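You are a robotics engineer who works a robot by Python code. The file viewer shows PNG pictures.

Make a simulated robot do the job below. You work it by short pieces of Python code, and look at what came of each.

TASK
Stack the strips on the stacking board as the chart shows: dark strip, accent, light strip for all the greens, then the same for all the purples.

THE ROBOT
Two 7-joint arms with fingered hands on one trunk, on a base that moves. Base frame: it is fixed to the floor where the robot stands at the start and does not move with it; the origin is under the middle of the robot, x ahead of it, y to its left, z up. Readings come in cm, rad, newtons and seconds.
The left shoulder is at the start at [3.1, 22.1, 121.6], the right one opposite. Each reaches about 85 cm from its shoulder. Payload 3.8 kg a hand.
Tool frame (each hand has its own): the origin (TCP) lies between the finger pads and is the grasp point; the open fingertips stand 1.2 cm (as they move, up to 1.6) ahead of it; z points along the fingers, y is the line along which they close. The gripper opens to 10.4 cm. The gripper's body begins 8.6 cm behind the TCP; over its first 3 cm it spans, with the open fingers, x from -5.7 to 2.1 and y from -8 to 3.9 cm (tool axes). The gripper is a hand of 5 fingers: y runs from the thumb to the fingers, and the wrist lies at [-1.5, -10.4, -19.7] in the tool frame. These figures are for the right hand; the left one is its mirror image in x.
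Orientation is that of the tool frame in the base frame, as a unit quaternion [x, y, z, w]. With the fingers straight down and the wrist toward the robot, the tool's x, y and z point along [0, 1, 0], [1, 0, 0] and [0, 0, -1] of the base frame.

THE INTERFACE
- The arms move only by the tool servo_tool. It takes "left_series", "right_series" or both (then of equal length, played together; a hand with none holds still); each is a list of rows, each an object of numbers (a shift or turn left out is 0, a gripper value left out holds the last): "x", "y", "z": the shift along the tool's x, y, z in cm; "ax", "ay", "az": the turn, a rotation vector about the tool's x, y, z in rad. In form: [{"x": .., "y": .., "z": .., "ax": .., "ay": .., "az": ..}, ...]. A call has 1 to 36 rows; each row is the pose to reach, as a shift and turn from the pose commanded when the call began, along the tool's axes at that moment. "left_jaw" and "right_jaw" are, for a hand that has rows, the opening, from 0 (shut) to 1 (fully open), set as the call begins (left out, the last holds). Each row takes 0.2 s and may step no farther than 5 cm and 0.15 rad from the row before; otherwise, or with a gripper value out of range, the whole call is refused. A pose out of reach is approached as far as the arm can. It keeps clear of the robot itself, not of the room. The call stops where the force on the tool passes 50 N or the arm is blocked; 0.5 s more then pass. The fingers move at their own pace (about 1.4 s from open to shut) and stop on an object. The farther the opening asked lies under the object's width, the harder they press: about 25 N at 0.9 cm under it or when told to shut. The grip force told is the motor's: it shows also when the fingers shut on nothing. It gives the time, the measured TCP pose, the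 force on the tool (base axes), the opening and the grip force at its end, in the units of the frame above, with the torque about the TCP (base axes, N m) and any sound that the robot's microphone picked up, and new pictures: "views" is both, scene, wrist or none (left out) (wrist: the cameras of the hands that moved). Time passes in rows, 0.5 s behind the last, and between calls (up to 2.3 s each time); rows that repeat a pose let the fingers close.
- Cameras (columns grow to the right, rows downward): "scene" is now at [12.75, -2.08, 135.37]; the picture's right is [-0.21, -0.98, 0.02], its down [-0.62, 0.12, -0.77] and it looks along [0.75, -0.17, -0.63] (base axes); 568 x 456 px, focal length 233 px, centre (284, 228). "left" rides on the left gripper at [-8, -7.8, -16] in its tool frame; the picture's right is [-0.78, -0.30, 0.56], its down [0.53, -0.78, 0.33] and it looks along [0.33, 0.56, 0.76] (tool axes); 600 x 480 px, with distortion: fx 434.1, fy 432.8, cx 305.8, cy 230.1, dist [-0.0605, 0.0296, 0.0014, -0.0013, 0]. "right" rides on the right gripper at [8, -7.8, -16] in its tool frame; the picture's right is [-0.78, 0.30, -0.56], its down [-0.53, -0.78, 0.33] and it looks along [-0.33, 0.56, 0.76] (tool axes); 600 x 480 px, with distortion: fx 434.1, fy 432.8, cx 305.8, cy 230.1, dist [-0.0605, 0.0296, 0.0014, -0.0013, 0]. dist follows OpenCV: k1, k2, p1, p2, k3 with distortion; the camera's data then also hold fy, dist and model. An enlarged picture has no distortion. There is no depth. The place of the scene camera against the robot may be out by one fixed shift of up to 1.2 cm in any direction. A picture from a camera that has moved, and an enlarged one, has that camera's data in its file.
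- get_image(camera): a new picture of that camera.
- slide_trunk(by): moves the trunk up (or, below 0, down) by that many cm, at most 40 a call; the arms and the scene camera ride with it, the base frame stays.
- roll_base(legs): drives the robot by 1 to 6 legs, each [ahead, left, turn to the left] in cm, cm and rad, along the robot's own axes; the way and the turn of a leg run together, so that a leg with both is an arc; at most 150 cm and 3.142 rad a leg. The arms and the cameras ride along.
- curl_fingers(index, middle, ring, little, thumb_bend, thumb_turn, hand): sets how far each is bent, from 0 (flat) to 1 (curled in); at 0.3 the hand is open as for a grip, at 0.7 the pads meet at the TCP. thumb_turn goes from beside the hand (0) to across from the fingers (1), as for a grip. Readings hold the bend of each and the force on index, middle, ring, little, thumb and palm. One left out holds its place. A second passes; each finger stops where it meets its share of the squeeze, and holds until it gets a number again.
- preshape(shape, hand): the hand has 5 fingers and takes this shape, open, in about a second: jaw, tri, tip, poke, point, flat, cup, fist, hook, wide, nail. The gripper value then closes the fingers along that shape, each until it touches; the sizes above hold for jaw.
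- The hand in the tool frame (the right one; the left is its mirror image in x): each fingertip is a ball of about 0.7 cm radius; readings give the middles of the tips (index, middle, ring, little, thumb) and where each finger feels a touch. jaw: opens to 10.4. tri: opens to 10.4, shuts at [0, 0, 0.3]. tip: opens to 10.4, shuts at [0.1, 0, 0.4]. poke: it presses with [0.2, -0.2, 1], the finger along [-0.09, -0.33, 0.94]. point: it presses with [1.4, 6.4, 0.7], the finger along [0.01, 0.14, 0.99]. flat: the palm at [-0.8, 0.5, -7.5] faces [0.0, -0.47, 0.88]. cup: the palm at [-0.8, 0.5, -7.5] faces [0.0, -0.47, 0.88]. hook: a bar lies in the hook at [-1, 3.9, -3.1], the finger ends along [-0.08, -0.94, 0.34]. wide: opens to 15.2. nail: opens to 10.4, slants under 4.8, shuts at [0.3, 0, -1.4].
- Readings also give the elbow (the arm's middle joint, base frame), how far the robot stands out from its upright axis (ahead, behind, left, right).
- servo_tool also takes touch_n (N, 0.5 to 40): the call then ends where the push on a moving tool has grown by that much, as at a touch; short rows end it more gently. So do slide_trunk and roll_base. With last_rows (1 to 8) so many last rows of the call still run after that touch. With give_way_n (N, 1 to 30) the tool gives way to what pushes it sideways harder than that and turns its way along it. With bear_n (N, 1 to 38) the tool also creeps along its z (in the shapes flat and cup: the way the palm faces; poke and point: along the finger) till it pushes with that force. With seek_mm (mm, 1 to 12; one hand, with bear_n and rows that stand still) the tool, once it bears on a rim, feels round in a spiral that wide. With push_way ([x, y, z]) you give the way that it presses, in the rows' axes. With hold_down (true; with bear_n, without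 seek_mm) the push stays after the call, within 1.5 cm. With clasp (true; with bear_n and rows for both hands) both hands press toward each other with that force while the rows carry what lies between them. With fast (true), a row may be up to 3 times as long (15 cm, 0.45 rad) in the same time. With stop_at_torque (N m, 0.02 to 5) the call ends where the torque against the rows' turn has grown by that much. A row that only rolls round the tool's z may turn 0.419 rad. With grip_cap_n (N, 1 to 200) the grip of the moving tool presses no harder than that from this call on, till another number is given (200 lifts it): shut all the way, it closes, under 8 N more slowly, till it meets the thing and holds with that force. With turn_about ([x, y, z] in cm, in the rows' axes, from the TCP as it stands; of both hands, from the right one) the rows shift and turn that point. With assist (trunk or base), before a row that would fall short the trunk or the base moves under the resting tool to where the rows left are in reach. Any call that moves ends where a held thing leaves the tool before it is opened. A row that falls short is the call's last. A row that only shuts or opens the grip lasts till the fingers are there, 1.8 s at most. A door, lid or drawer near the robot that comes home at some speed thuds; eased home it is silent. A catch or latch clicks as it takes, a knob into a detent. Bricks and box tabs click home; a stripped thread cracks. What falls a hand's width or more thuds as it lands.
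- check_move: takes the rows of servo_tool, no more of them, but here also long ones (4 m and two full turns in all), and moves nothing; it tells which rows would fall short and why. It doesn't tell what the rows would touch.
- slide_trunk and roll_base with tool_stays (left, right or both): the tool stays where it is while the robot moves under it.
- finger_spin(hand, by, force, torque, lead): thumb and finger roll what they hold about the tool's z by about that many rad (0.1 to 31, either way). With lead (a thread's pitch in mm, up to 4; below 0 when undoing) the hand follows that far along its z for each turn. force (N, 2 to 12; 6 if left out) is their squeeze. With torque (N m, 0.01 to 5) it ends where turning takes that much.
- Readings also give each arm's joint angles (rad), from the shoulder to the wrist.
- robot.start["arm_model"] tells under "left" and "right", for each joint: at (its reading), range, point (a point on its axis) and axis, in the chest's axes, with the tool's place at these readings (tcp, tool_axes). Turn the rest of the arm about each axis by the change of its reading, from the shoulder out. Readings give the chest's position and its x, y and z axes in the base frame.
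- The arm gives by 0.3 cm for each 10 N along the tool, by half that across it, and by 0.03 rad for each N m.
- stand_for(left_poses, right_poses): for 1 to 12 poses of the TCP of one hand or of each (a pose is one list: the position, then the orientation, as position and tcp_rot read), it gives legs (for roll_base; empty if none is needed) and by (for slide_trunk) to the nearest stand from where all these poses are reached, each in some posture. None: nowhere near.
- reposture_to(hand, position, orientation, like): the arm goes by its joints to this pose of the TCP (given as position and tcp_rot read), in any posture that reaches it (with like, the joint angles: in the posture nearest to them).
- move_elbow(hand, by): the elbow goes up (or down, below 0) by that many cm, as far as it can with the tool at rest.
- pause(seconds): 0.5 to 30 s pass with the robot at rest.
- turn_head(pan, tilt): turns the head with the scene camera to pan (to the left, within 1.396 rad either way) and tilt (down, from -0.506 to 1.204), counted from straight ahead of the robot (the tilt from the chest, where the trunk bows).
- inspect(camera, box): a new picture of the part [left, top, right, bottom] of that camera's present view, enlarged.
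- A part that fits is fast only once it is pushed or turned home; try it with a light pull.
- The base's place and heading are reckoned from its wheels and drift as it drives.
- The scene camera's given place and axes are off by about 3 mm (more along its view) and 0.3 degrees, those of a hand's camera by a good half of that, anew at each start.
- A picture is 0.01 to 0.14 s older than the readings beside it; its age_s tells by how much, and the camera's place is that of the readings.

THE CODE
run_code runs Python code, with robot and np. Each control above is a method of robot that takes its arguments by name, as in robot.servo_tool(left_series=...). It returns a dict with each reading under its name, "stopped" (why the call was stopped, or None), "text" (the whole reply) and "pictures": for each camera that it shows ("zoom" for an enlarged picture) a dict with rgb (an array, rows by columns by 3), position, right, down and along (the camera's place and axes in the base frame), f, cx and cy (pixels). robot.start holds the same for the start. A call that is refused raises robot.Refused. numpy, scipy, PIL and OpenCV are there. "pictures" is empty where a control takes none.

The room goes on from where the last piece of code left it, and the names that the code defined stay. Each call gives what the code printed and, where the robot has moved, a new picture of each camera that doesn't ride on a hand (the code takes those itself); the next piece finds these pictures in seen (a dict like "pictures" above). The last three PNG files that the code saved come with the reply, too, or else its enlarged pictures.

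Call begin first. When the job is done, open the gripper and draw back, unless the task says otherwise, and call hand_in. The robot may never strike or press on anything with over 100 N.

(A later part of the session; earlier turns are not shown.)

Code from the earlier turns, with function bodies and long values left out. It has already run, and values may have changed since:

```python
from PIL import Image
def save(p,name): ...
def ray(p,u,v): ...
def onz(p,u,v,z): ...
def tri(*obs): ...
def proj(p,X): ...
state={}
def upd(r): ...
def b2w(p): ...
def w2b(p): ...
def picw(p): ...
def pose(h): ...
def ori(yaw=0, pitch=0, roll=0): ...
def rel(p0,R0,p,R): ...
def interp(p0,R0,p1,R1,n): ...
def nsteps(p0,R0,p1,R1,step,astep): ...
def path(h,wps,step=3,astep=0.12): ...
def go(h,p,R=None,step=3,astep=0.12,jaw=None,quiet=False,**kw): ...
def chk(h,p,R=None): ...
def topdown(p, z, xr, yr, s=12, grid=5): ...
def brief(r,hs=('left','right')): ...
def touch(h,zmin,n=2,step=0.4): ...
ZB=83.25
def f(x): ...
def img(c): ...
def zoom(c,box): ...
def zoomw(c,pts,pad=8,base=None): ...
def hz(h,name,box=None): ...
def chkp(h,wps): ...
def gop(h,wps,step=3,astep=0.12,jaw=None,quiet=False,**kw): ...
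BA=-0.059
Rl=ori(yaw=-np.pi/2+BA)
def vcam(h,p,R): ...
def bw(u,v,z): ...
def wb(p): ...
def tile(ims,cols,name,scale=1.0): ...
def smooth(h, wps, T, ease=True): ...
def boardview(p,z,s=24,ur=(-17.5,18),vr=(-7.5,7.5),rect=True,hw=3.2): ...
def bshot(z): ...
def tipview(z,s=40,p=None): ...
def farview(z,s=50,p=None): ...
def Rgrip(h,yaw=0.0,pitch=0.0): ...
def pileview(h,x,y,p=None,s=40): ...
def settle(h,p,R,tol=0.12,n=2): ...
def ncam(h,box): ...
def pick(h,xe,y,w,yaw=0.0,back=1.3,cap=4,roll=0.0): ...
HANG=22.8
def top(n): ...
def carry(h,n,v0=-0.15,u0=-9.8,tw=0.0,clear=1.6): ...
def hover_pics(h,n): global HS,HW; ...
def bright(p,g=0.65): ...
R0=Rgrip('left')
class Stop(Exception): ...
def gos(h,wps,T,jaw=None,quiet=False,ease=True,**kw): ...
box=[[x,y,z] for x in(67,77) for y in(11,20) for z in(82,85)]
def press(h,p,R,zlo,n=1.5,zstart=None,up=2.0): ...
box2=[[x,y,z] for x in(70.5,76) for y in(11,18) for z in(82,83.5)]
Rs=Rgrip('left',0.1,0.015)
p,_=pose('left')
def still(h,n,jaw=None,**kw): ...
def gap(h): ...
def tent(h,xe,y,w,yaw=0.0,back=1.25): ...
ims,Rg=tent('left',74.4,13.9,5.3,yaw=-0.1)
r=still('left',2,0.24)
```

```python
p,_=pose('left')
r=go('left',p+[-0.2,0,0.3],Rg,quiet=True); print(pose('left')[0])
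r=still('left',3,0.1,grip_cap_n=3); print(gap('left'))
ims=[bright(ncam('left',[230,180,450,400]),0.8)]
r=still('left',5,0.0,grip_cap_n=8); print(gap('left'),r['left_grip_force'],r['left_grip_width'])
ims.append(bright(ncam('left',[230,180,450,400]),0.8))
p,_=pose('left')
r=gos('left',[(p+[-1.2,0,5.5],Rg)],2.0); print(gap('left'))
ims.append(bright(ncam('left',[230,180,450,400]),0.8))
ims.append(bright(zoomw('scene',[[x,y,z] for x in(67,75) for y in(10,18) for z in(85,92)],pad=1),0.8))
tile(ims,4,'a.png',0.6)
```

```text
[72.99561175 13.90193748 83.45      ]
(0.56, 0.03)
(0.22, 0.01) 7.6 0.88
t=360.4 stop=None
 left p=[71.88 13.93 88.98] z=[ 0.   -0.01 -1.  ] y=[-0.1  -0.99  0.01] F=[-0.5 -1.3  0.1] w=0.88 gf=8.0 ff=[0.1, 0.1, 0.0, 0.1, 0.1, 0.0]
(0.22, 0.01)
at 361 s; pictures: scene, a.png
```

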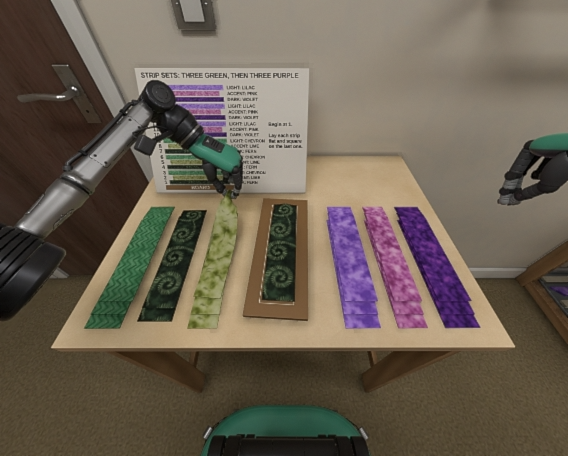

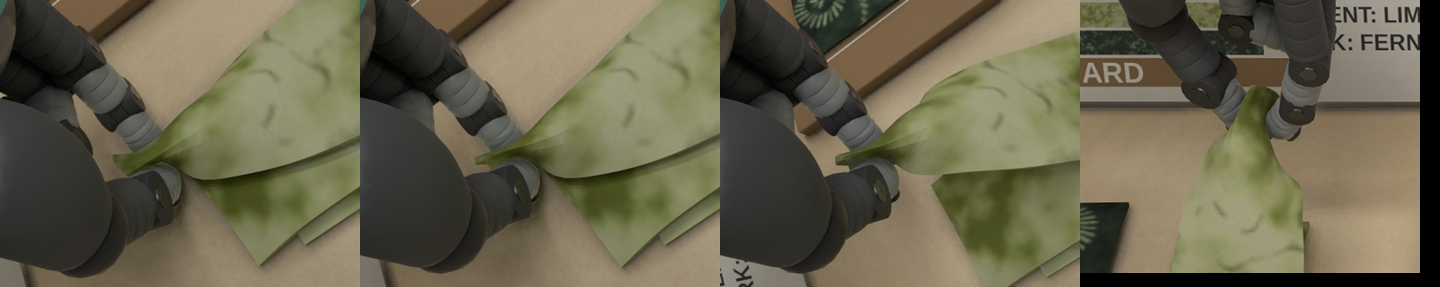

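```python
def carry(h,n,v0=-0.15,u0=-9.8,tw=0.0,clear=1.6):
    p,R=pose(h); x,y=p[0],p[1]; zc=max(top(n),83.2)+HANG+4.5
    R0=Rgrip(h)
    gos(h,[([x-3.5,y,96],R0),([x-8.5,y,103],R0),([x-12.5,y,109],R0),([x-14,y,zc],R0)],6.4,quiet=True); print('peeled',gap(h))
    R1=Rgrip(h,BA+tw)
    gos(h,[(bw(u0,v0,zc),R1)],max(3.6,0.18*abs(y)//0.2*0.2),quiet=True)
    r=gos(h,[(bw(u0,v0,top(n)+HANG+clear),R1)],1.6,quiet=True)
    r=upd(robot.pause(seconds=2)); print('hover',wb(pose(h)[0]).round(2),gap(h))
carry('left',1,clear=2.0)
tile(hover_pics('left',1),2,'a.png')
```

```text
peeled (0.2, 0.02)
hover [ -9.81  -0.34 108.38] (0.2, 0.02)
at 380 s; pictures: scene, a.png
```

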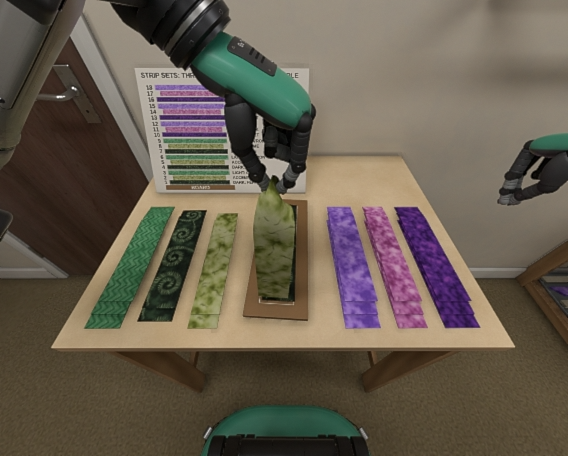

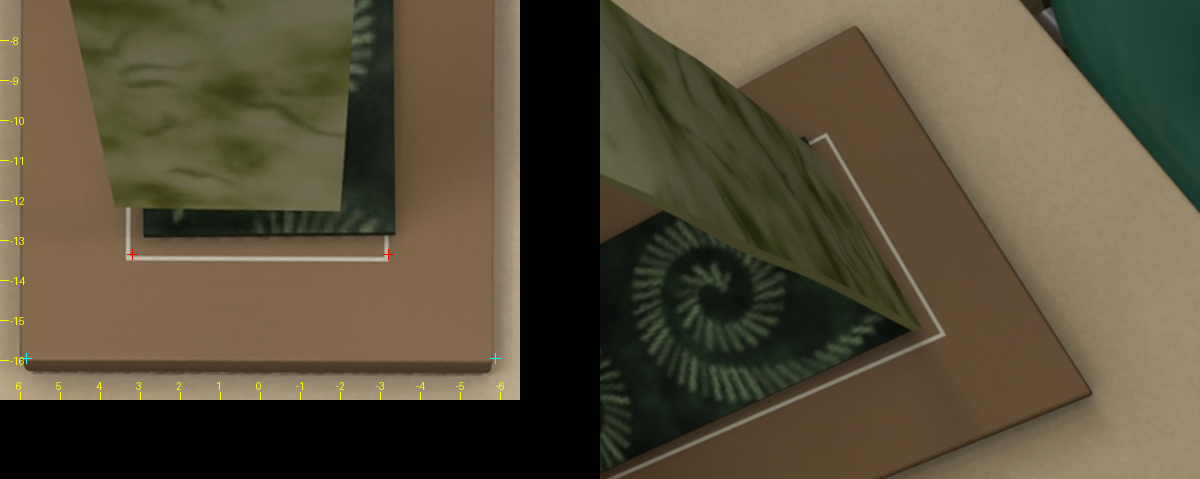

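```python
def tv2px(n,x,y,s=40):
    return proj(HS,bw(-7-y/s,6.5-x/s,top(n)))
def tipest(h,n,sl,sr,wl=None,wr=None,ox=600):
    a=tv2px(n,*sl); b=tv2px(n,*sr); L=Rr=None
    if wl is not None: L,e=tri((HS,*a),(HW,wl[0]-ox,wl[1])); print('L',wb(L).round(2),e)
    if wr is not None: Rr,e=tri((HS,*b),(HW,wr[0]-ox,wr[1])); print('R',wb(Rr).round(2),e)
    z=np.mean([q[2] for q in (L,Rr) if q is not None])
    L=wb(onz(HS,*a,L[2] if L is not None else z)); Rr=wb(onz(HS,*b,Rr[2] if Rr is not None else z))
    c=(L+Rr)/2; tw=np.arctan2(-(L-Rr)[0],(L-Rr)[1]); p,R=pose(h)
    y=R.apply([0,1,0]); hy=np.arctan2(y[1],y[0])-(-np.pi/2 if h=='left' else np.pi/2)-BA
    T=dict(off=c-wb(p),tw=tw,hy=hy); print('tip',c.round(2),'width',np.linalg.norm(L-Rr).round(2),'twist %.3f'%tw,'off',T['off'].round(2),'hand yaw %.3f'%hy)
    return T
T=tipest('left',1,(115,207),(341,211),(922,330),(812,143))
```

```text
L [-13.47   3.02  86.72] [0.2, 0.2]
R [-13.6   -2.32  87.13] [0.37, 0.37]
tip [-13.74   0.56  86.93] width 5.25 twist -0.052 off [ -3.93   0.9  -21.45] hand yaw 0.004
at 380 s; pictures: none, as the robot has not moved
```

```python
for s_,w_,z in [((144,235),(919,326),top(1)),((395,234),(804,136),top(1)),((128,259),(944,334),ZB),((388,260),(826,135),ZB)]:
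    a=onz(HS,*tv2px(1,*s_),z); b=onz(HW,w_[0]-600,w_[1],z); print(wb(a).round(2),wb(b).round(2),(a-b).round(2))
```

```text
[-12.87   2.9   83.54] [-12.95   2.35  83.54] [0.11 0.55 0.  ]
[-12.85  -3.37  83.54] [-12.83  -3.9   83.54] [0.01 0.53 0.  ]
[-13.35   3.34  83.25] [-13.41   2.76  83.25] [0.09 0.57 0.  ]
[-13.38  -3.21  83.25] [-13.4   -3.7   83.25] [0.05 0.49 0.  ]
at 380 s; pictures: none, as the robot has not moved
```

```python
WOFF={'left':np.array([0.07,0.53,0]),'right':np.zeros(3)}
HW['position']=HW['position']+WOFF['left']
def hover_pics(h,n):
    global HS,HW
    HS=zoomw('scene',[bw(u,v,zz) for u in(-17.5,-6) for v in(-7,7) for zz in (ZB,top(n)+2)],pad=2)
    HW=zoomw(h,[bw(u,v,zz) for u in(-17,-10) for v in(-5,5) for zz in (top(n),top(n)+3)],pad=5)
    HW['position']=HW['position']+WOFF[h]
    return [tipview(top(n),p=HS),HW]
T=tipest('left',1,(115,207),(341,211),(922,330),(812,143))
```

```text
L [-13.2    3.3   85.83] [0.0, 0.0]
R [-13.34  -2.18  86.23] [0.18, 0.18]
tip [-13.34   0.63  86.03] width 5.37 twist -0.051 off [ -3.53   0.96 -22.35] hand yaw 0.004
at 380 s; pictures: none, as the robot has not moved
```

```python
def touchdown(h,n,T,ut=-12.75,vt=-0.2,dtw=None):
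    dy=-T['tw'] if dtw is None else dtw
    o=T['off']; c,s=np.cos(dy),np.sin(dy); o2=np.array([c*o[0]-s*o[1],s*o[0]+c*o[1]])
    D=dict(u=ut-o2[0],v=vt-o2[1],z=top(n)-o[2],yaw=T['hy']+dy,h=h,n=n,vt=vt)
    return td(D)
def td(D,redo=False):
    h=D['h']; R=Rgrip(h,BA+D['yaw']); u,v,z=D['u'],D['v'],D['z']
    if redo:
        q=wb(pose(h)[0]); gos(h,[(bw(D['u']+0.2,q[1],z+0.1),None),(bw(u-0.3,q[1],z+1.0),None)],2.0,quiet=True)
    gos(h,[(bw(u-0.7,v,z+0.8),R)],2.4,quiet=True)
    upd(robot.pause(seconds=1.5))
    gos(h,[(bw(u+0.7,v,z-0.6),R),(bw(u+2.0,v,z-2.0),R)],2.0,quiet=True)
    print('down',wb(pose(h)[0]).round(2),gap(h),{k:(round(x,2) if isinstance(x,float) else x) for k,x in D.items()})
    tile([tipview(top(D['n']+1))],1,'a.png')
    return D
D=touchdown('left',1,T,dtw=0.03)
```

```text
down [ -7.09  -1.03 103.8 ] (0.2, 0.02) {'u': np.float64(-9.19), 'v': np.float64(-1.06), 'z': np.float64(105.89), 'yaw': np.float64(0.03), 'h': 'left', 'n': 1, 'vt': -0.2}
at 391 s; pictures: scene, a.png
```

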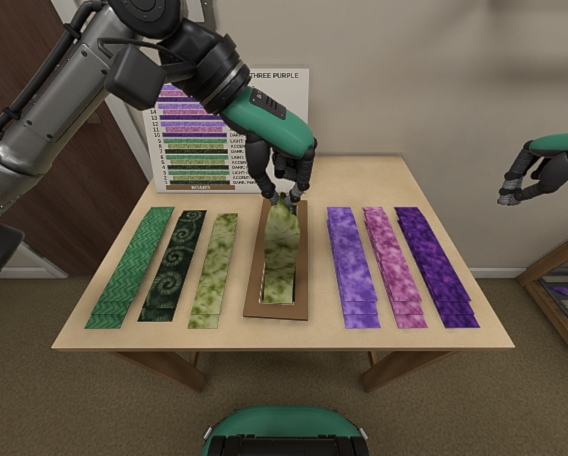

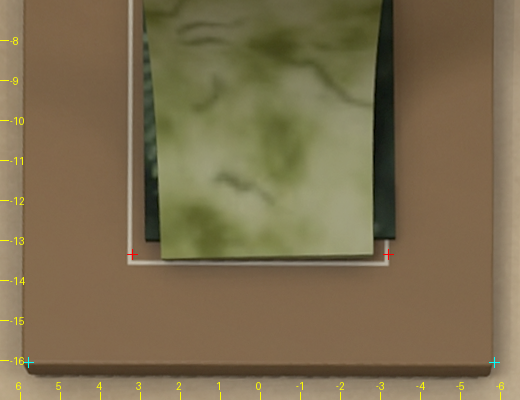

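```python
def lay(D,uend=9.7,vend=None,zrel=5.5,yawend=0.0):
    h=D['h']; n=D['n']; t=top(n); vend=D['vt'] if vend is None else vend
    q=wb(pose(h)[0]); wps=[]
    for a,du,z in ((0.2,-4.6,18.0),(0.55,1.5,12.6),(0.85,7.0,7.7)):
        wps.append((bw(du+(uend-9.7)*a,q[1]+(vend-q[1])*a,t+z+(zrel-5.5)*a),Rgrip(h,BA+D['yaw']*(1-a)+yawend*a)))
    wps.append((bw(uend,vend,t+zrel),Rgrip(h,BA+yawend)))
    gos(h,wps,5.6,quiet=True); print('laid',wb(pose(h)[0]).round(2),gap(h))
    return [boardview(bshot(top(n+1)),top(n+1),s=20),bright(ncam(h,[220,100,600,480]),0.8)]
tile(lay(D,vend=-0.45),2,'a.png')
```

```text
laid [ 9.6  -0.41 89.01] (0.2, 0.02)
at 400 s; pictures: scene, a.png
```

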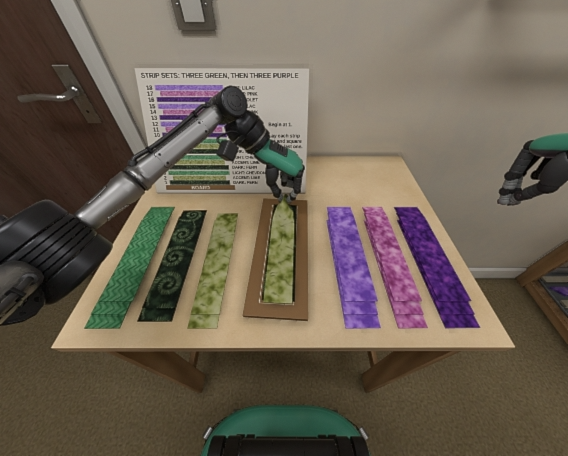

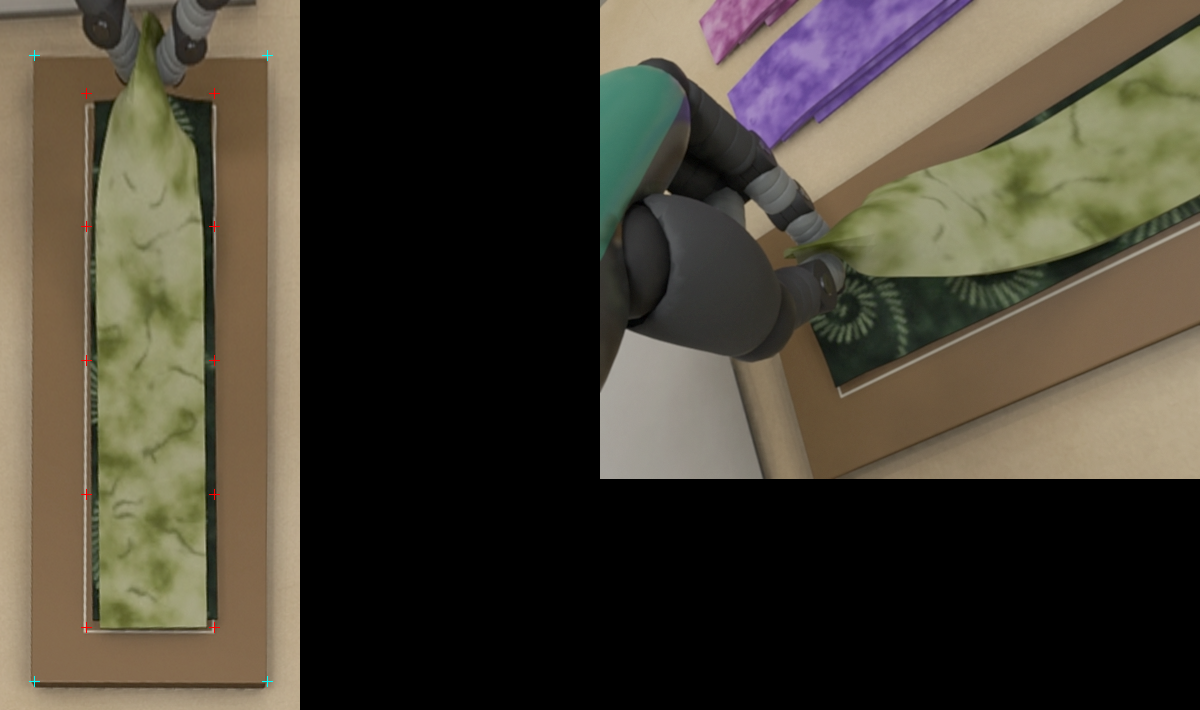

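```python
def nudge(D,du=0,dv=0,dz=0):
    h=D['h']; p,R=pose(h); q=wb(p)
    gos(h,[(bw(q[0]+du,q[1]+dv,q[2]+dz),R)],1.2,quiet=True); print('at',wb(pose(h)[0]).round(2))
    return boardview(bshot(top(D['n']+1)),top(D['n']+1),s=20)
def release(D):
    h=D['h']; still(h,3,0.8,grip_cap_n=200)
    return [boardview(bshot(top(D['n']+1)),top(D['n']+1),s=20),bright(ncam(h,[260,150,600,460]),0.8)]
ims=[nudge(D,0.7,-0.25)]+release(D)
def hcat(ims,name,H=None):
    ims=[Image.fromarray(i['rgb']) if isinstance(i,dict) else i for i in ims]
    if H: ims=[i.resize((int(i.width*min(1,H/i.height)),min(H,i.height)),Image.LANCZOS) for i in ims]
    T=Image.new('RGB',(sum(i.width for i in ims),max(i.height for i in ims))); x=0
    for i in ims: T.paste(i,(x,0)); x+=i.width
    T.save(name)
hcat(ims,'a.png')
```

```text
at [10.39 -0.76 89.03]
at 403 s; pictures: scene, a.png
```

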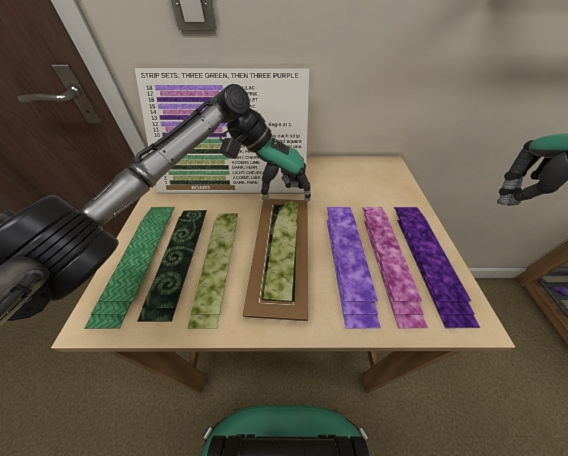

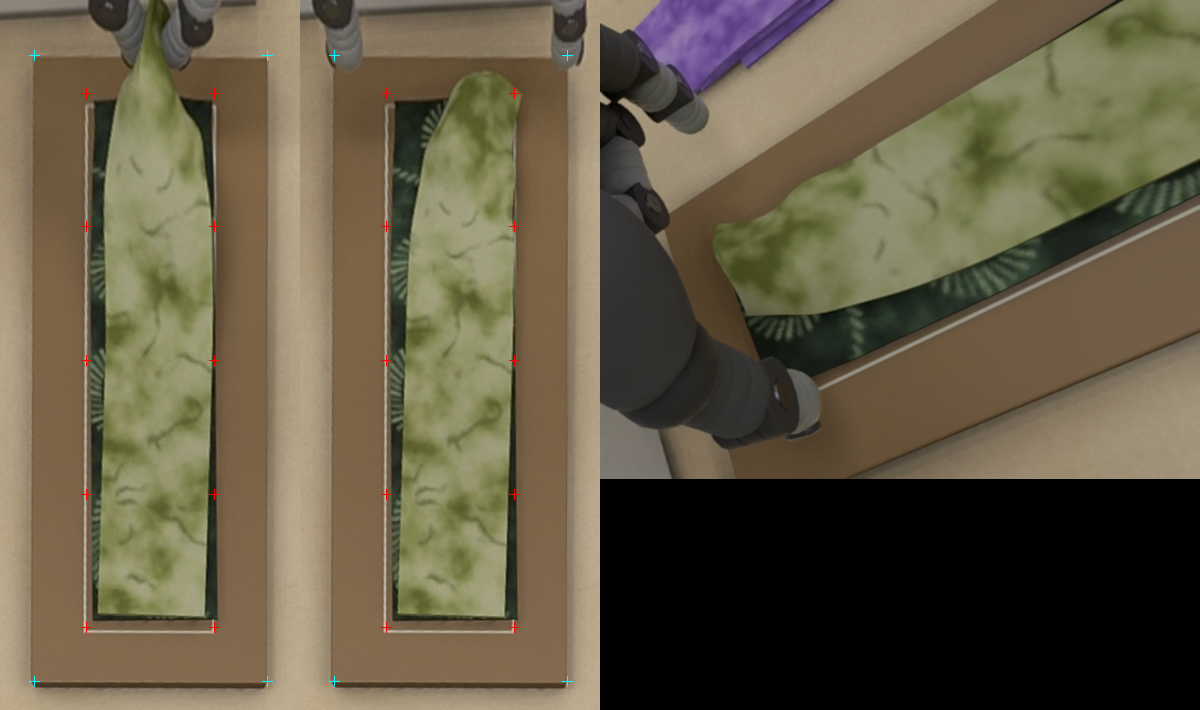

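```python
def pat(h,n,u,v,dv=0.0,du=0.0,force=1.5,zup=2.9):
    # n strips lie; light press with the shut tips, coming down from zup above the top
    R=Rgrip(h,BA); t=top(n)
    gos(h,[(bw(u-du,v-dv,t+zup+0.6),R),(bw(u-du,v-dv,t+zup),R)],1.2,quiet=True)
    gos(h,[(bw(u,v,t+1.5),R)],1.0,quiet=True)
    r=go(h,bw(u,v,t+0.55),R,step=0.2,touch_n=force,quiet=True); q=wb(pose(h)[0])
    print('pat',q.round(2),'over top %.2f'%(q[2]-t),r['stopped'] is not None)
    gos(h,[(bw(q[0],q[1],t+zup+0.6),R)],0.8,quiet=True)
def shut(h): still(h,7,0.0,grip_cap_n=10)
shut('left')
pat('left',2,9.5,-0.6,dv=0.4); pat('left',2,11.3,-0.6,dv=0.7); pat('left',2,12.7,-0.6,dv=0.8)
r=gos('left',[(bw(11,5,91),Rl)],1.6,quiet=True)
hcat([boardview(bshot(top(2)),top(2),s=20),bright(zoomw('left',[bw(u,v,84) for u in(4,15) for v in(-4,4)]),0.8)],'a.png')
```

```text
pat [ 9.52 -0.65 84.7 ] over top 0.87 True
pat [11.36 -0.54 84.45] over top 0.62 True
pat [12.76 -0.68 84.36] over top 0.53 False
at 430 s; pictures: scene, a.png
```

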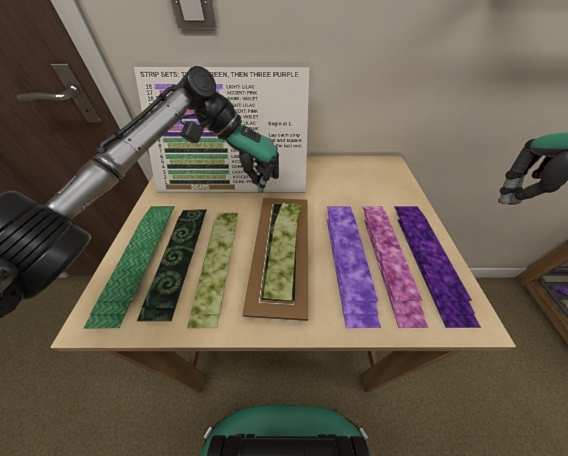

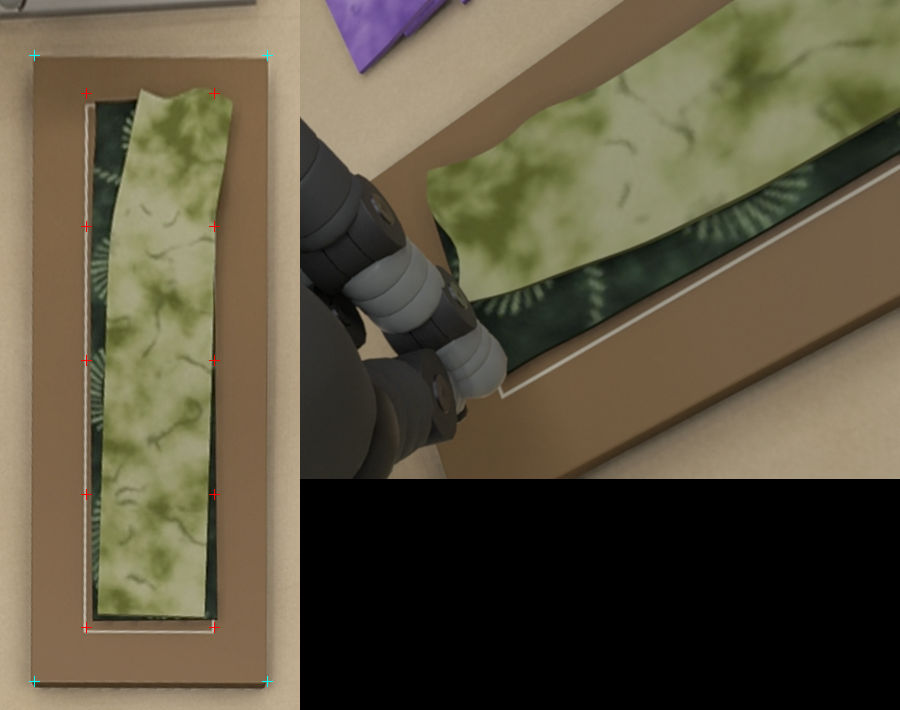

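```python
r=gos('left',[(bw(11.8,-0.5,88),Rl),(bw(11.8,-0.5,84.72),Rl)],2.4,quiet=True,jaw=0.8,grip_cap_n=200); print(wb(pose('left')[0]),r['left_fingertips'][0])
ims=[boardview(bshot(top(2)),top(2),s=20)]
r=gos('left',[(bw(11.8,1.4,84.72),Rl)],2.0,quiet=True); print(wb(pose('left')[0]))
ims.append(boardview(bshot(top(2)),top(2),s=20)); ims.append(bright(ncam('left',[240,130,560,420]),0.8))
hcat(ims,'a.png')
```

```text
[11.80787952 -0.64414461 84.59      ] [0.05, 4.83, 0.44]
[11.73264997  1.33351576 84.91      ]
at 438 s; pictures: scene, a.png
```

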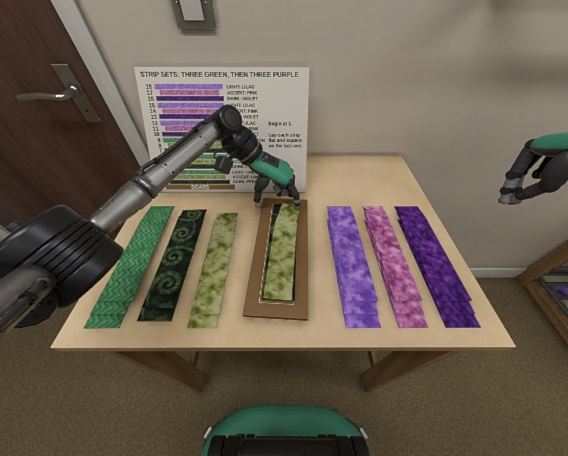

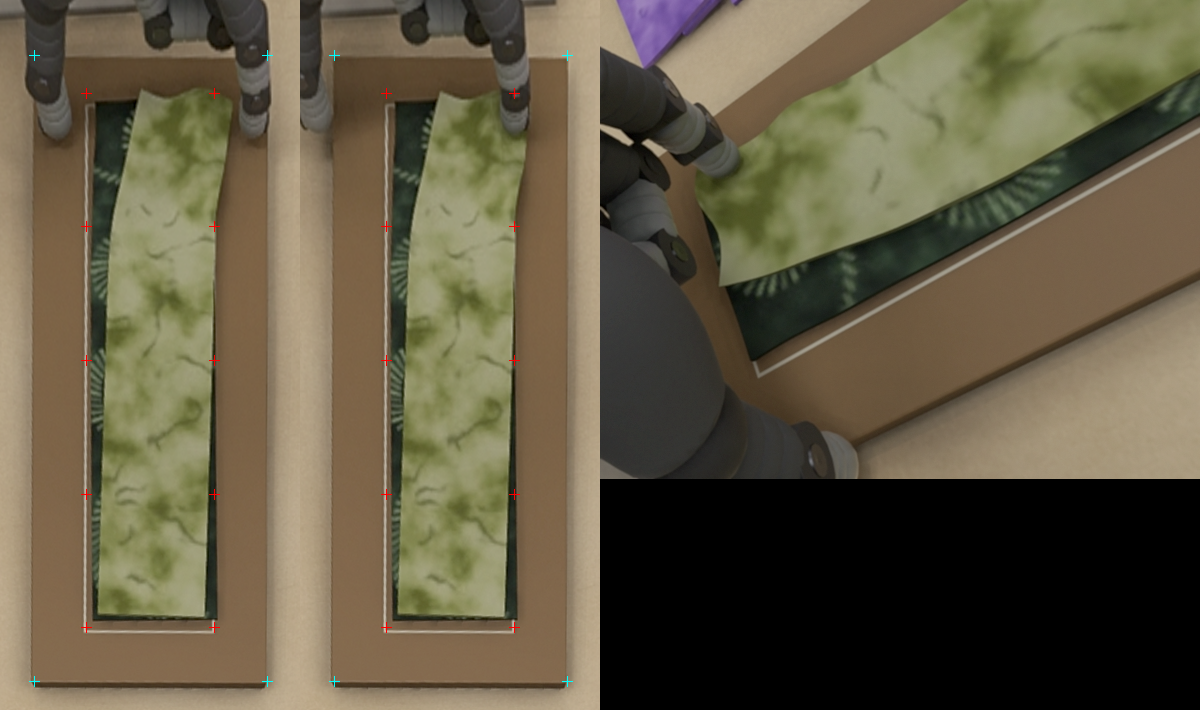

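```python
r=gos('left',[(bw(11.8,1.0,86),Rl),(bw(11.8,-0.6,86),Rl),(bw(11.8,-0.6,84.9),Rl)],2.0,quiet=True)
r=go('left',bw(11.8,-0.6,84.0),Rl,step=0.15,touch_n=1.2,quiet=True); q=wb(pose('left')[0]); print(q,r['left_finger forces'])
z=q[2]
r=gos('left',[(bw(11.8,0.75,z),Rl),(bw(11.8,1.3,z+0.3),Rl),(bw(11.8,1.6,z+0.35),Rl)],2.4,quiet=True); print(wb(pose('left')[0]),r['left_finger forces'])
ims=[boardview(bshot(top(2)),top(2),s=20)]; ims.append(bright(ncam('left',[240,130,560,420]),0.8))
hcat(ims,'a.png')
```

```text
[11.93672585 -0.58584691 84.23      ] [1.1, 0.0, 0.0, 0.1, 0.0, 0.1]
[11.65725583  1.59277571 84.46      ] [0.0, 0.1, 0.0, 0.1, 0.1, 0.0]
at 444 s; pictures: scene, a.png
```

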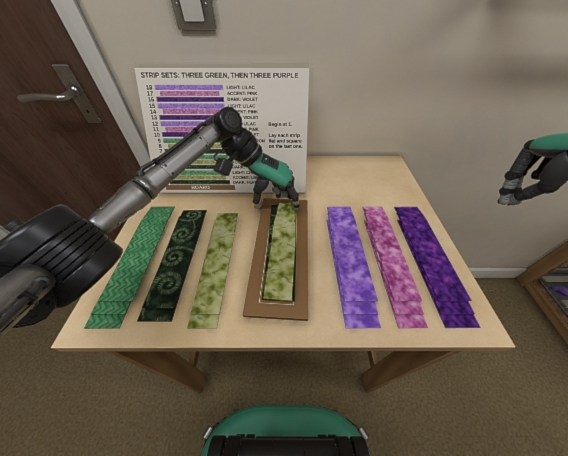

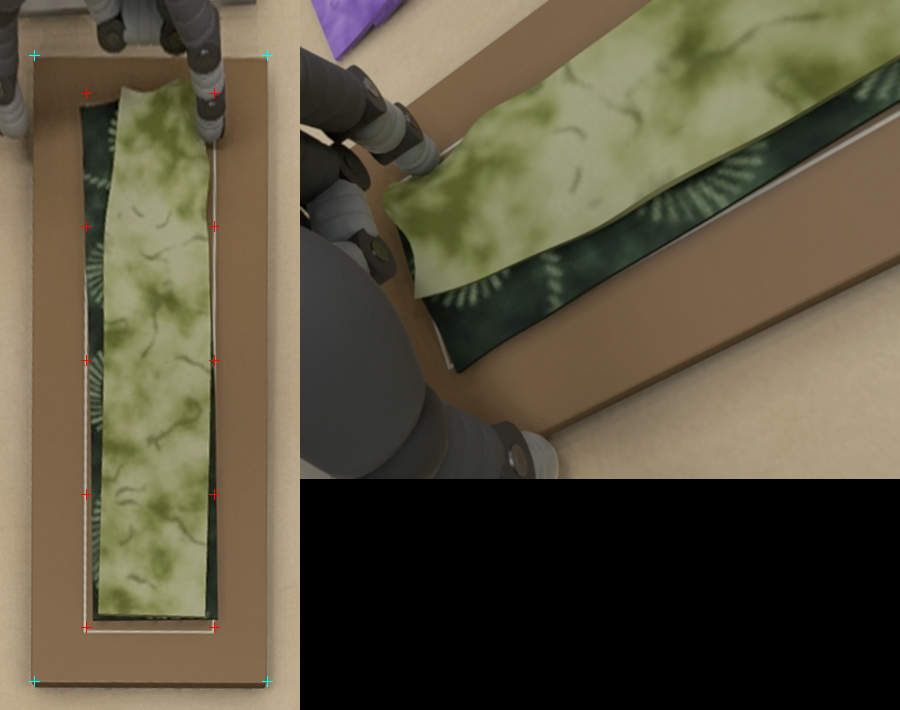

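```python
r=gos('left',[(bw(11.7,0.6,84.8),Rl),(bw(11.5,0.6,89),Rl)],1.6,quiet=True)
r=gos('left',[([74.5,20,91],R0),([75,35,89],R0)],3.6,quiet=True,jaw=0.72)
hcat([boardview(bshot(top(2)),top(2),s=20),pileview('left',74.9,33.3),pileview('scene',74.9,33.3)],'a.png')
```

```text
at 450 s; pictures: scene, a.png
```

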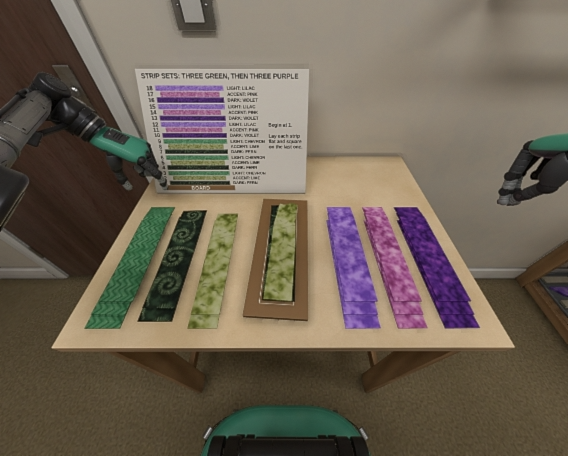

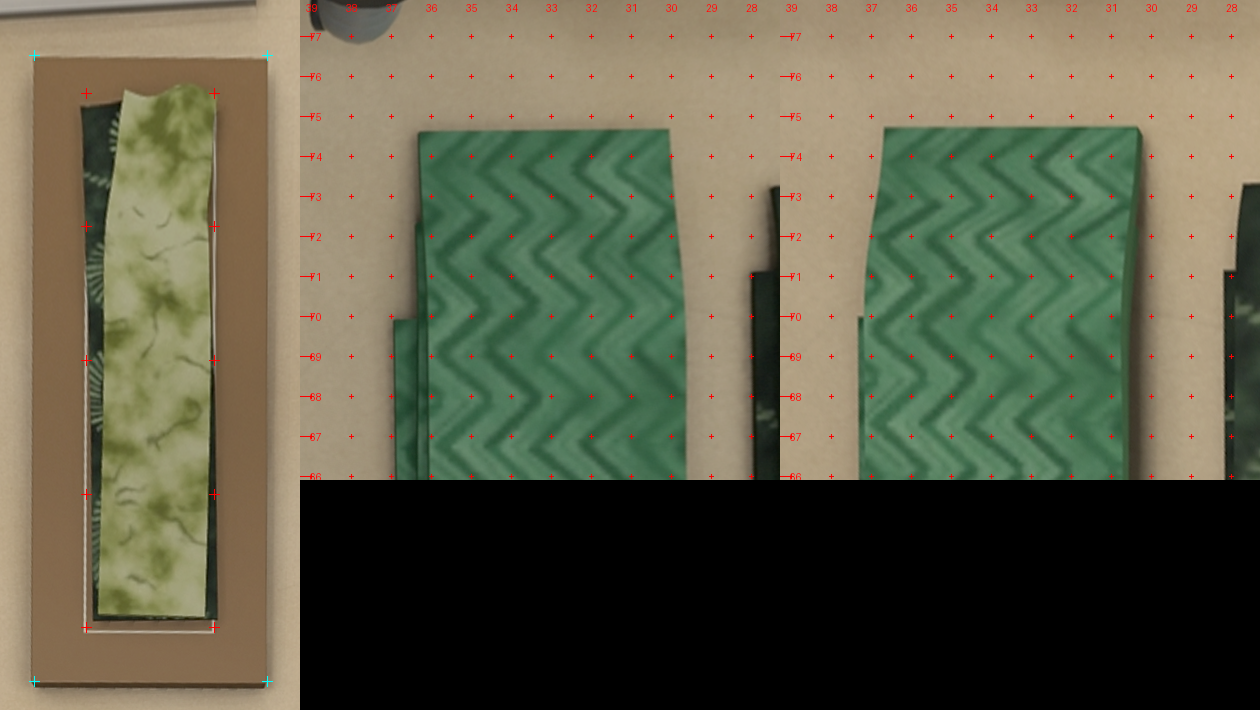

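```python
def pick(h,xe,y,w,yaw=0.0,back=1.3,rise=0.45,cap=8):
    R=Rgrip(h,yaw,0.008); x=xe-back
    gos(h,[([x,y,88],R),([x,y,84.3],R)],2.0,jaw=(w+1.15)/10.4,quiet=True,grip_cap_n=200)
    settle(h,np.array([x,y,84.0]),R)
    for i in range(3):
        r=go(h,[x,y,82.7],R,step=0.25,touch_n=1.5,quiet=True)
        if pose(h)[0][2]<83.25: break
    p0=pose(h)[0]; print('touch',p0.round(2),r[h+'_finger forces'])
    box=[230,180,450,400]
    r=still(h,3,(w-1.8)/10.4,grip_cap_n=3); g=[gap(h)]
    ims=[bright(ncam(h,box),0.8)]
    r=still(h,4,0.14,grip_cap_n=3); g.append(gap(h))
    ims.append(bright(ncam(h,box),0.8))
    r=still(h,2,0.24); g.append(gap(h))
    p,_=pose(h); go(h,[x-0.25,y,max(p0[2],83.05)+rise],R,quiet=True)
    r=still(h,3,0.1,grip_cap_n=3); g.append(gap(h))
    r=still(h,5,0.0,grip_cap_n=cap); g.append(gap(h))
    ims.append(bright(ncam(h,box),0.8))
    p,_=pose(h); print('grip at',p.round(2))
    r=gos(h,[(p+[-1.2,0,5.5],R)],2.0,quiet=True); g.append(gap(h)); print(g,r[h+'_grip_force'])
    ims.append(bright(ncam(h,[220,150,520,450]),0.8))
    return ims
tile(pick('left',74.7,33.3,6.3),4,'a.png',0.55)
```

```text
touch [73.27 33.31 83.11] [0.0, 0.1, 0.1, 0.0, 1.0, 0.0]
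grip at [73.01 33.25 83.44]
[(4.09, -0.44), (2.65, -0.33), (2.04, -0.31), (0.63, -0.34), (0.22, -0.33), (0.22, -0.33)] 7.4
at 463 s; pictures: scene, a.png
```

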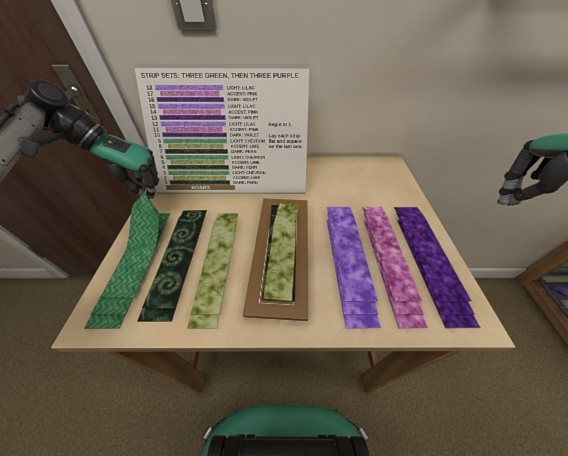

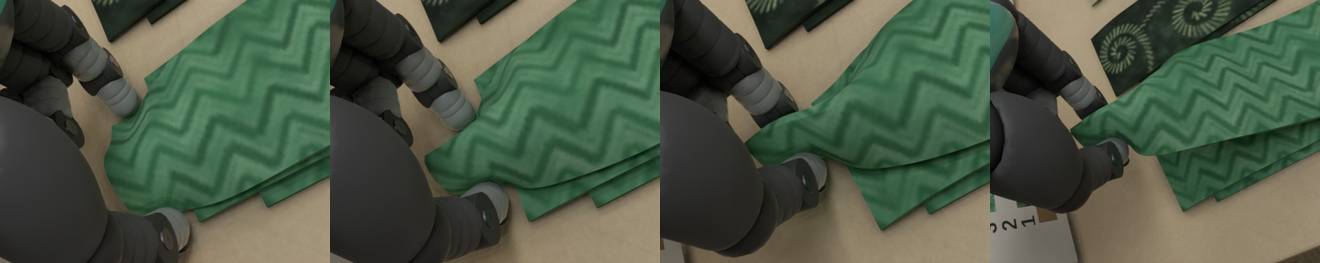

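```python
carry('left',2,clear=1.8)
hcat(hover_pics('left',2),'a.png')
```

```text
peeled (0.22, -0.33)
hover [ -9.85  -0.16 108.61] (0.22, -0.33)
at 480 s; pictures: scene, a.png
```

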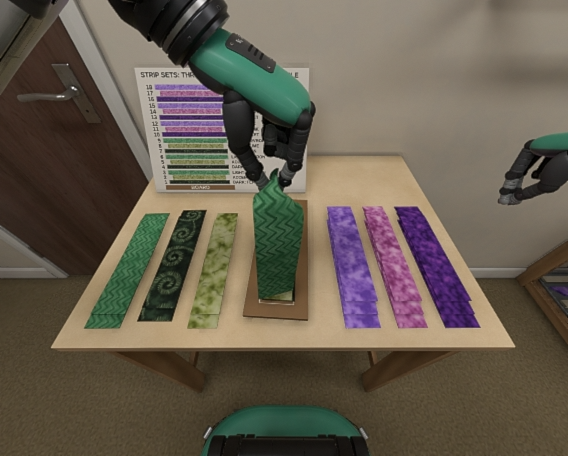

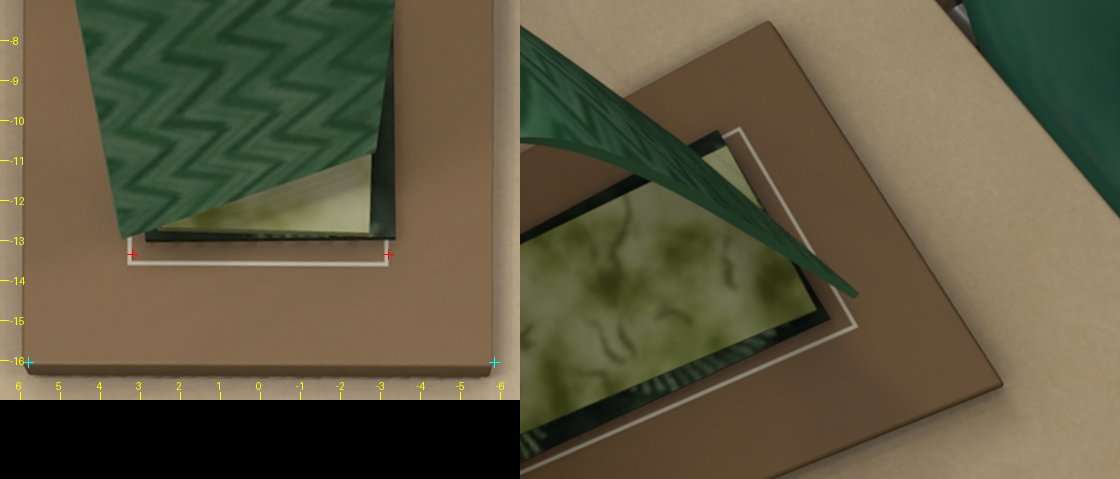

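```python
T=tipest('left',2,(121,238),(376,151),(858,295),ox=520)
D=touchdown('left',2,T,ut=-12.6)
```

```text
L [-14.16   2.93  86.88] [0.16, 0.16]
tip [-13.26   0.09  86.88] width 6.25 twist 0.329 off [ -3.41   0.26 -21.73] hand yaw 0.004
down [ -7.37  -1.58 103.55] (0.11, -0.27) {'u': np.float64(-9.45), 'v': np.float64(-1.54), 'z': np.float64(105.56), 'yaw': np.float64(-0.32), 'h': 'left', 'n': 2, 'vt': -0.2}
at 488 s; pictures: scene, a.png
```

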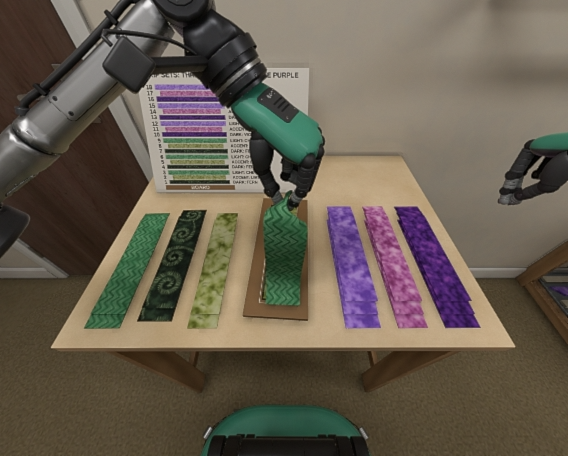

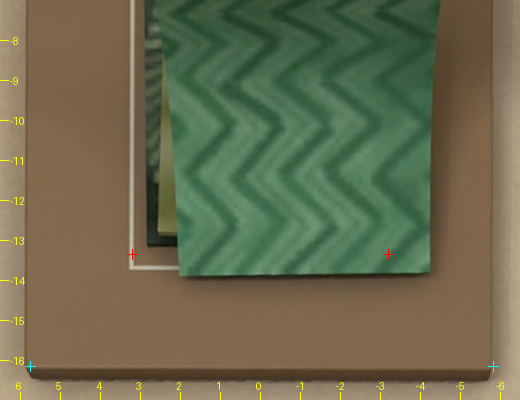

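```python
def td(D,redo=False,du=0,dv=0,dyaw=0,dz=0):
    h=D['h']
    if redo:
        q=wb(pose(h)[0]); gos(h,[(bw(D['u']+0.2,q[1],D['z']+0.1),None),(bw(D['u']-0.3,q[1],D['z']+1.2),None)],2.4,quiet=True)
    D['u']+=du; D['v']+=dv; D['yaw']+=dyaw; D['z']+=dz
    R=Rgrip(h,BA+D['yaw']); u,v,z=D['u'],D['v'],D['z']
    gos(h,[(bw(u-0.7,v,z+0.8),R)],2.8,quiet=True)
    upd(robot.pause(seconds=2.0))
    ims=[tipview(top(D['n']),s=32)]
    gos(h,[(bw(u+0.7,v,z-0.6),R),(bw(u+2.0,v,z-2.0),R)],2.0,quiet=True)
    print('down',wb(pose(h)[0]).round(2),gap(h),{k:(round(float(x),2) if isinstance(x,float) else x) for k,x in D.items()})
    hcat(ims+[tipview(top(D['n']+1),s=32)],'a.png')
    return D
D=td(D,redo=True,du=0.8,dv=0.8)
```

```text
down [ -6.78  -0.62 103.53] (0.11, -0.27) {'u': -8.65, 'v': -0.74, 'z': 105.56, 'yaw': -0.32, 'h': 'left', 'n': 2, 'vt': -0.2}
at 498 s; pictures: scene, a.png
```

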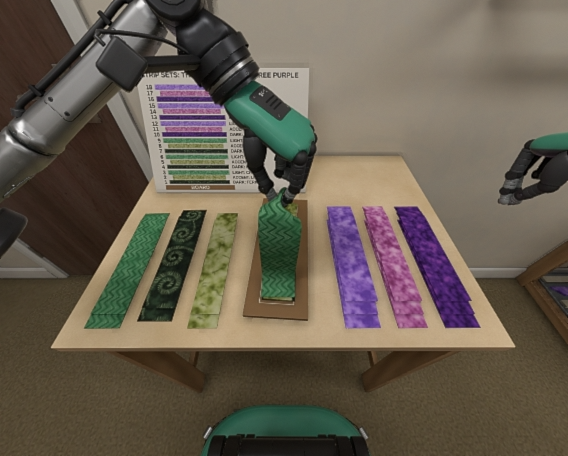

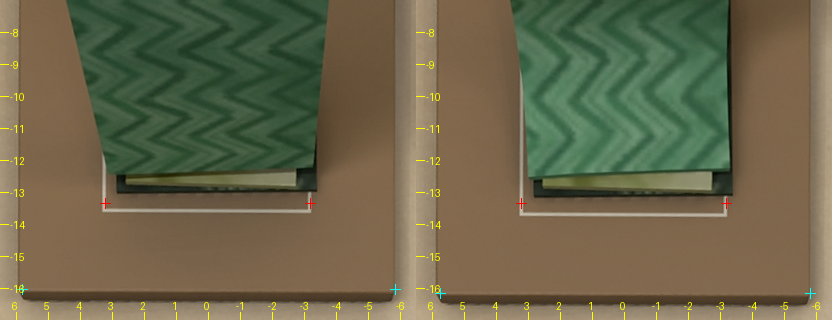

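```python
hcat(lay(D,uend=10.0,vend=-0.45,yawend=-0.1),'a.png')
```

```text
laid [10.03 -0.44 89.25] (0.11, -0.27)
at 503 s; pictures: scene, a.png
```

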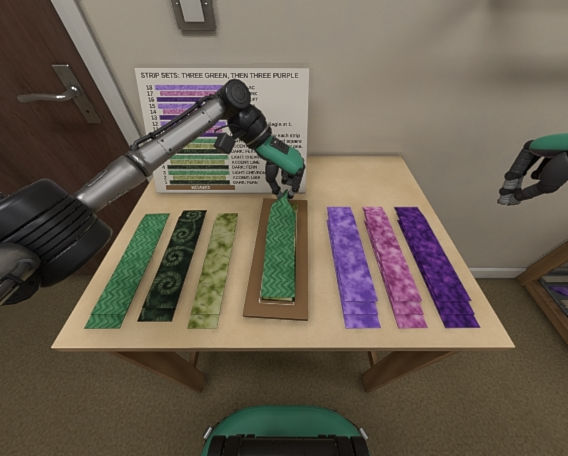

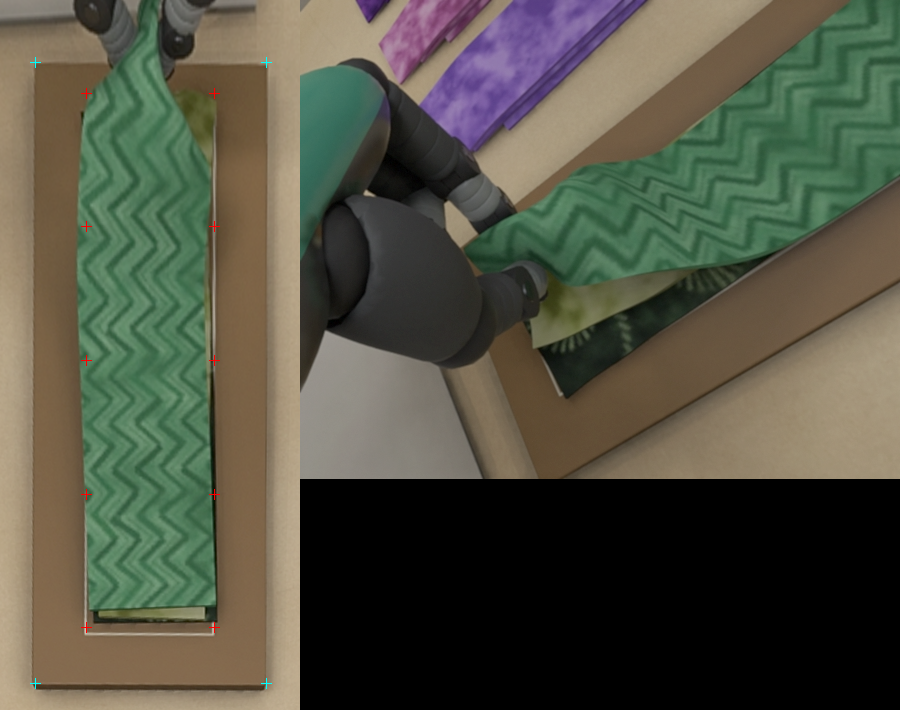

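```python
hcat([nudge(D,0,-0.15)]+release(D),'a.png')
```

```text
at [10.01 -0.63 89.19]
at 506 s; pictures: scene, a.png
```

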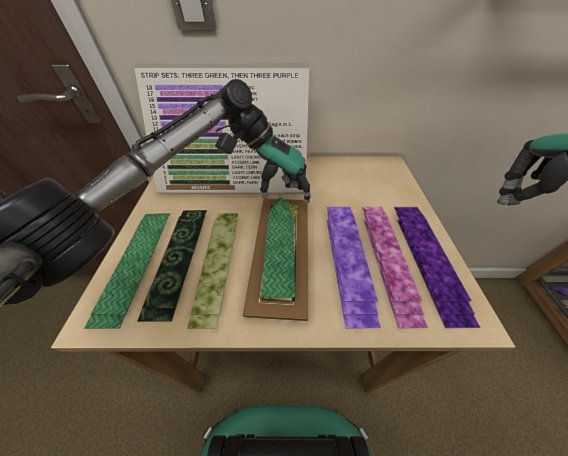

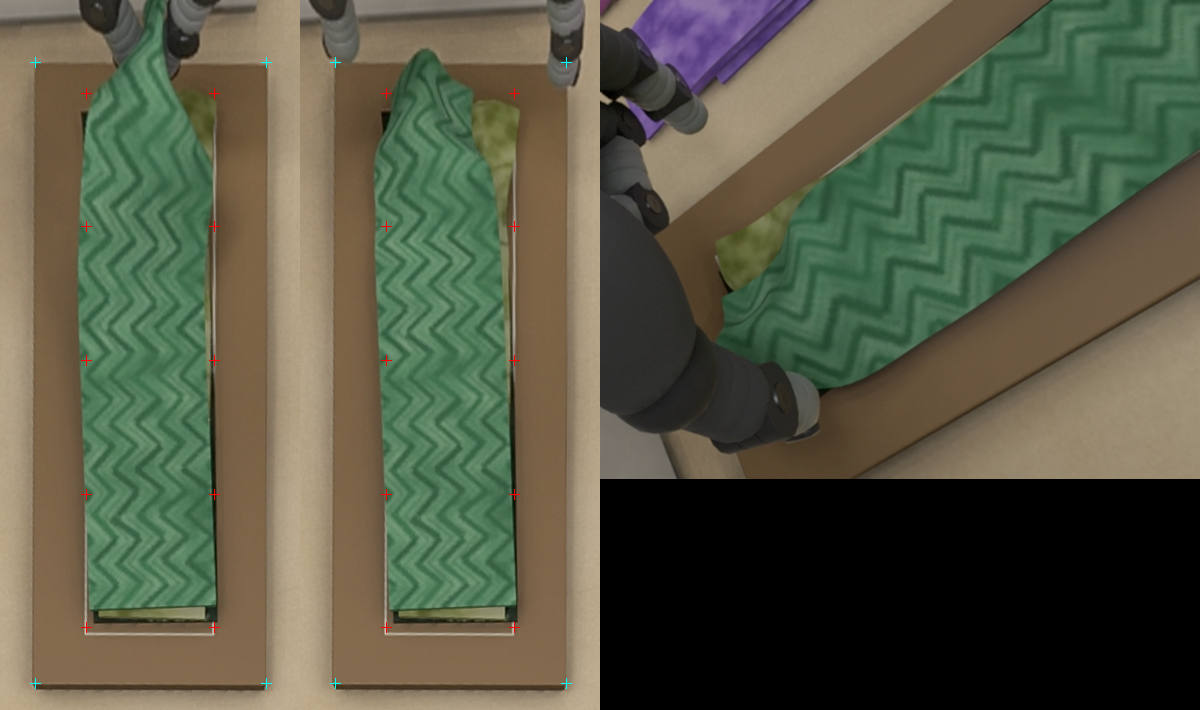

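```python
fb=[bw(u,v,z) for u in(6,15.5) for v in(-4.5,4.5) for z in (83.5,86.5)]
r=gos('left',[(bw(12,7.5,91),Rl)],1.6,quiet=True)
W1=zoomw('left',fb,pad=2); S2=zoomw('scene',fb,pad=1)
r=gos('left',[(bw(9,4,91),Rgrip('left',1.3))],4.6,quiet=True)
W2=zoomw('left',fb,pad=2)
tile([bright(W1,0.8),bright(S2,0.8),bright(W2,0.8)],3,'a.png',0.8)
```

```text
at 513 s; pictures: scene, a.png
```

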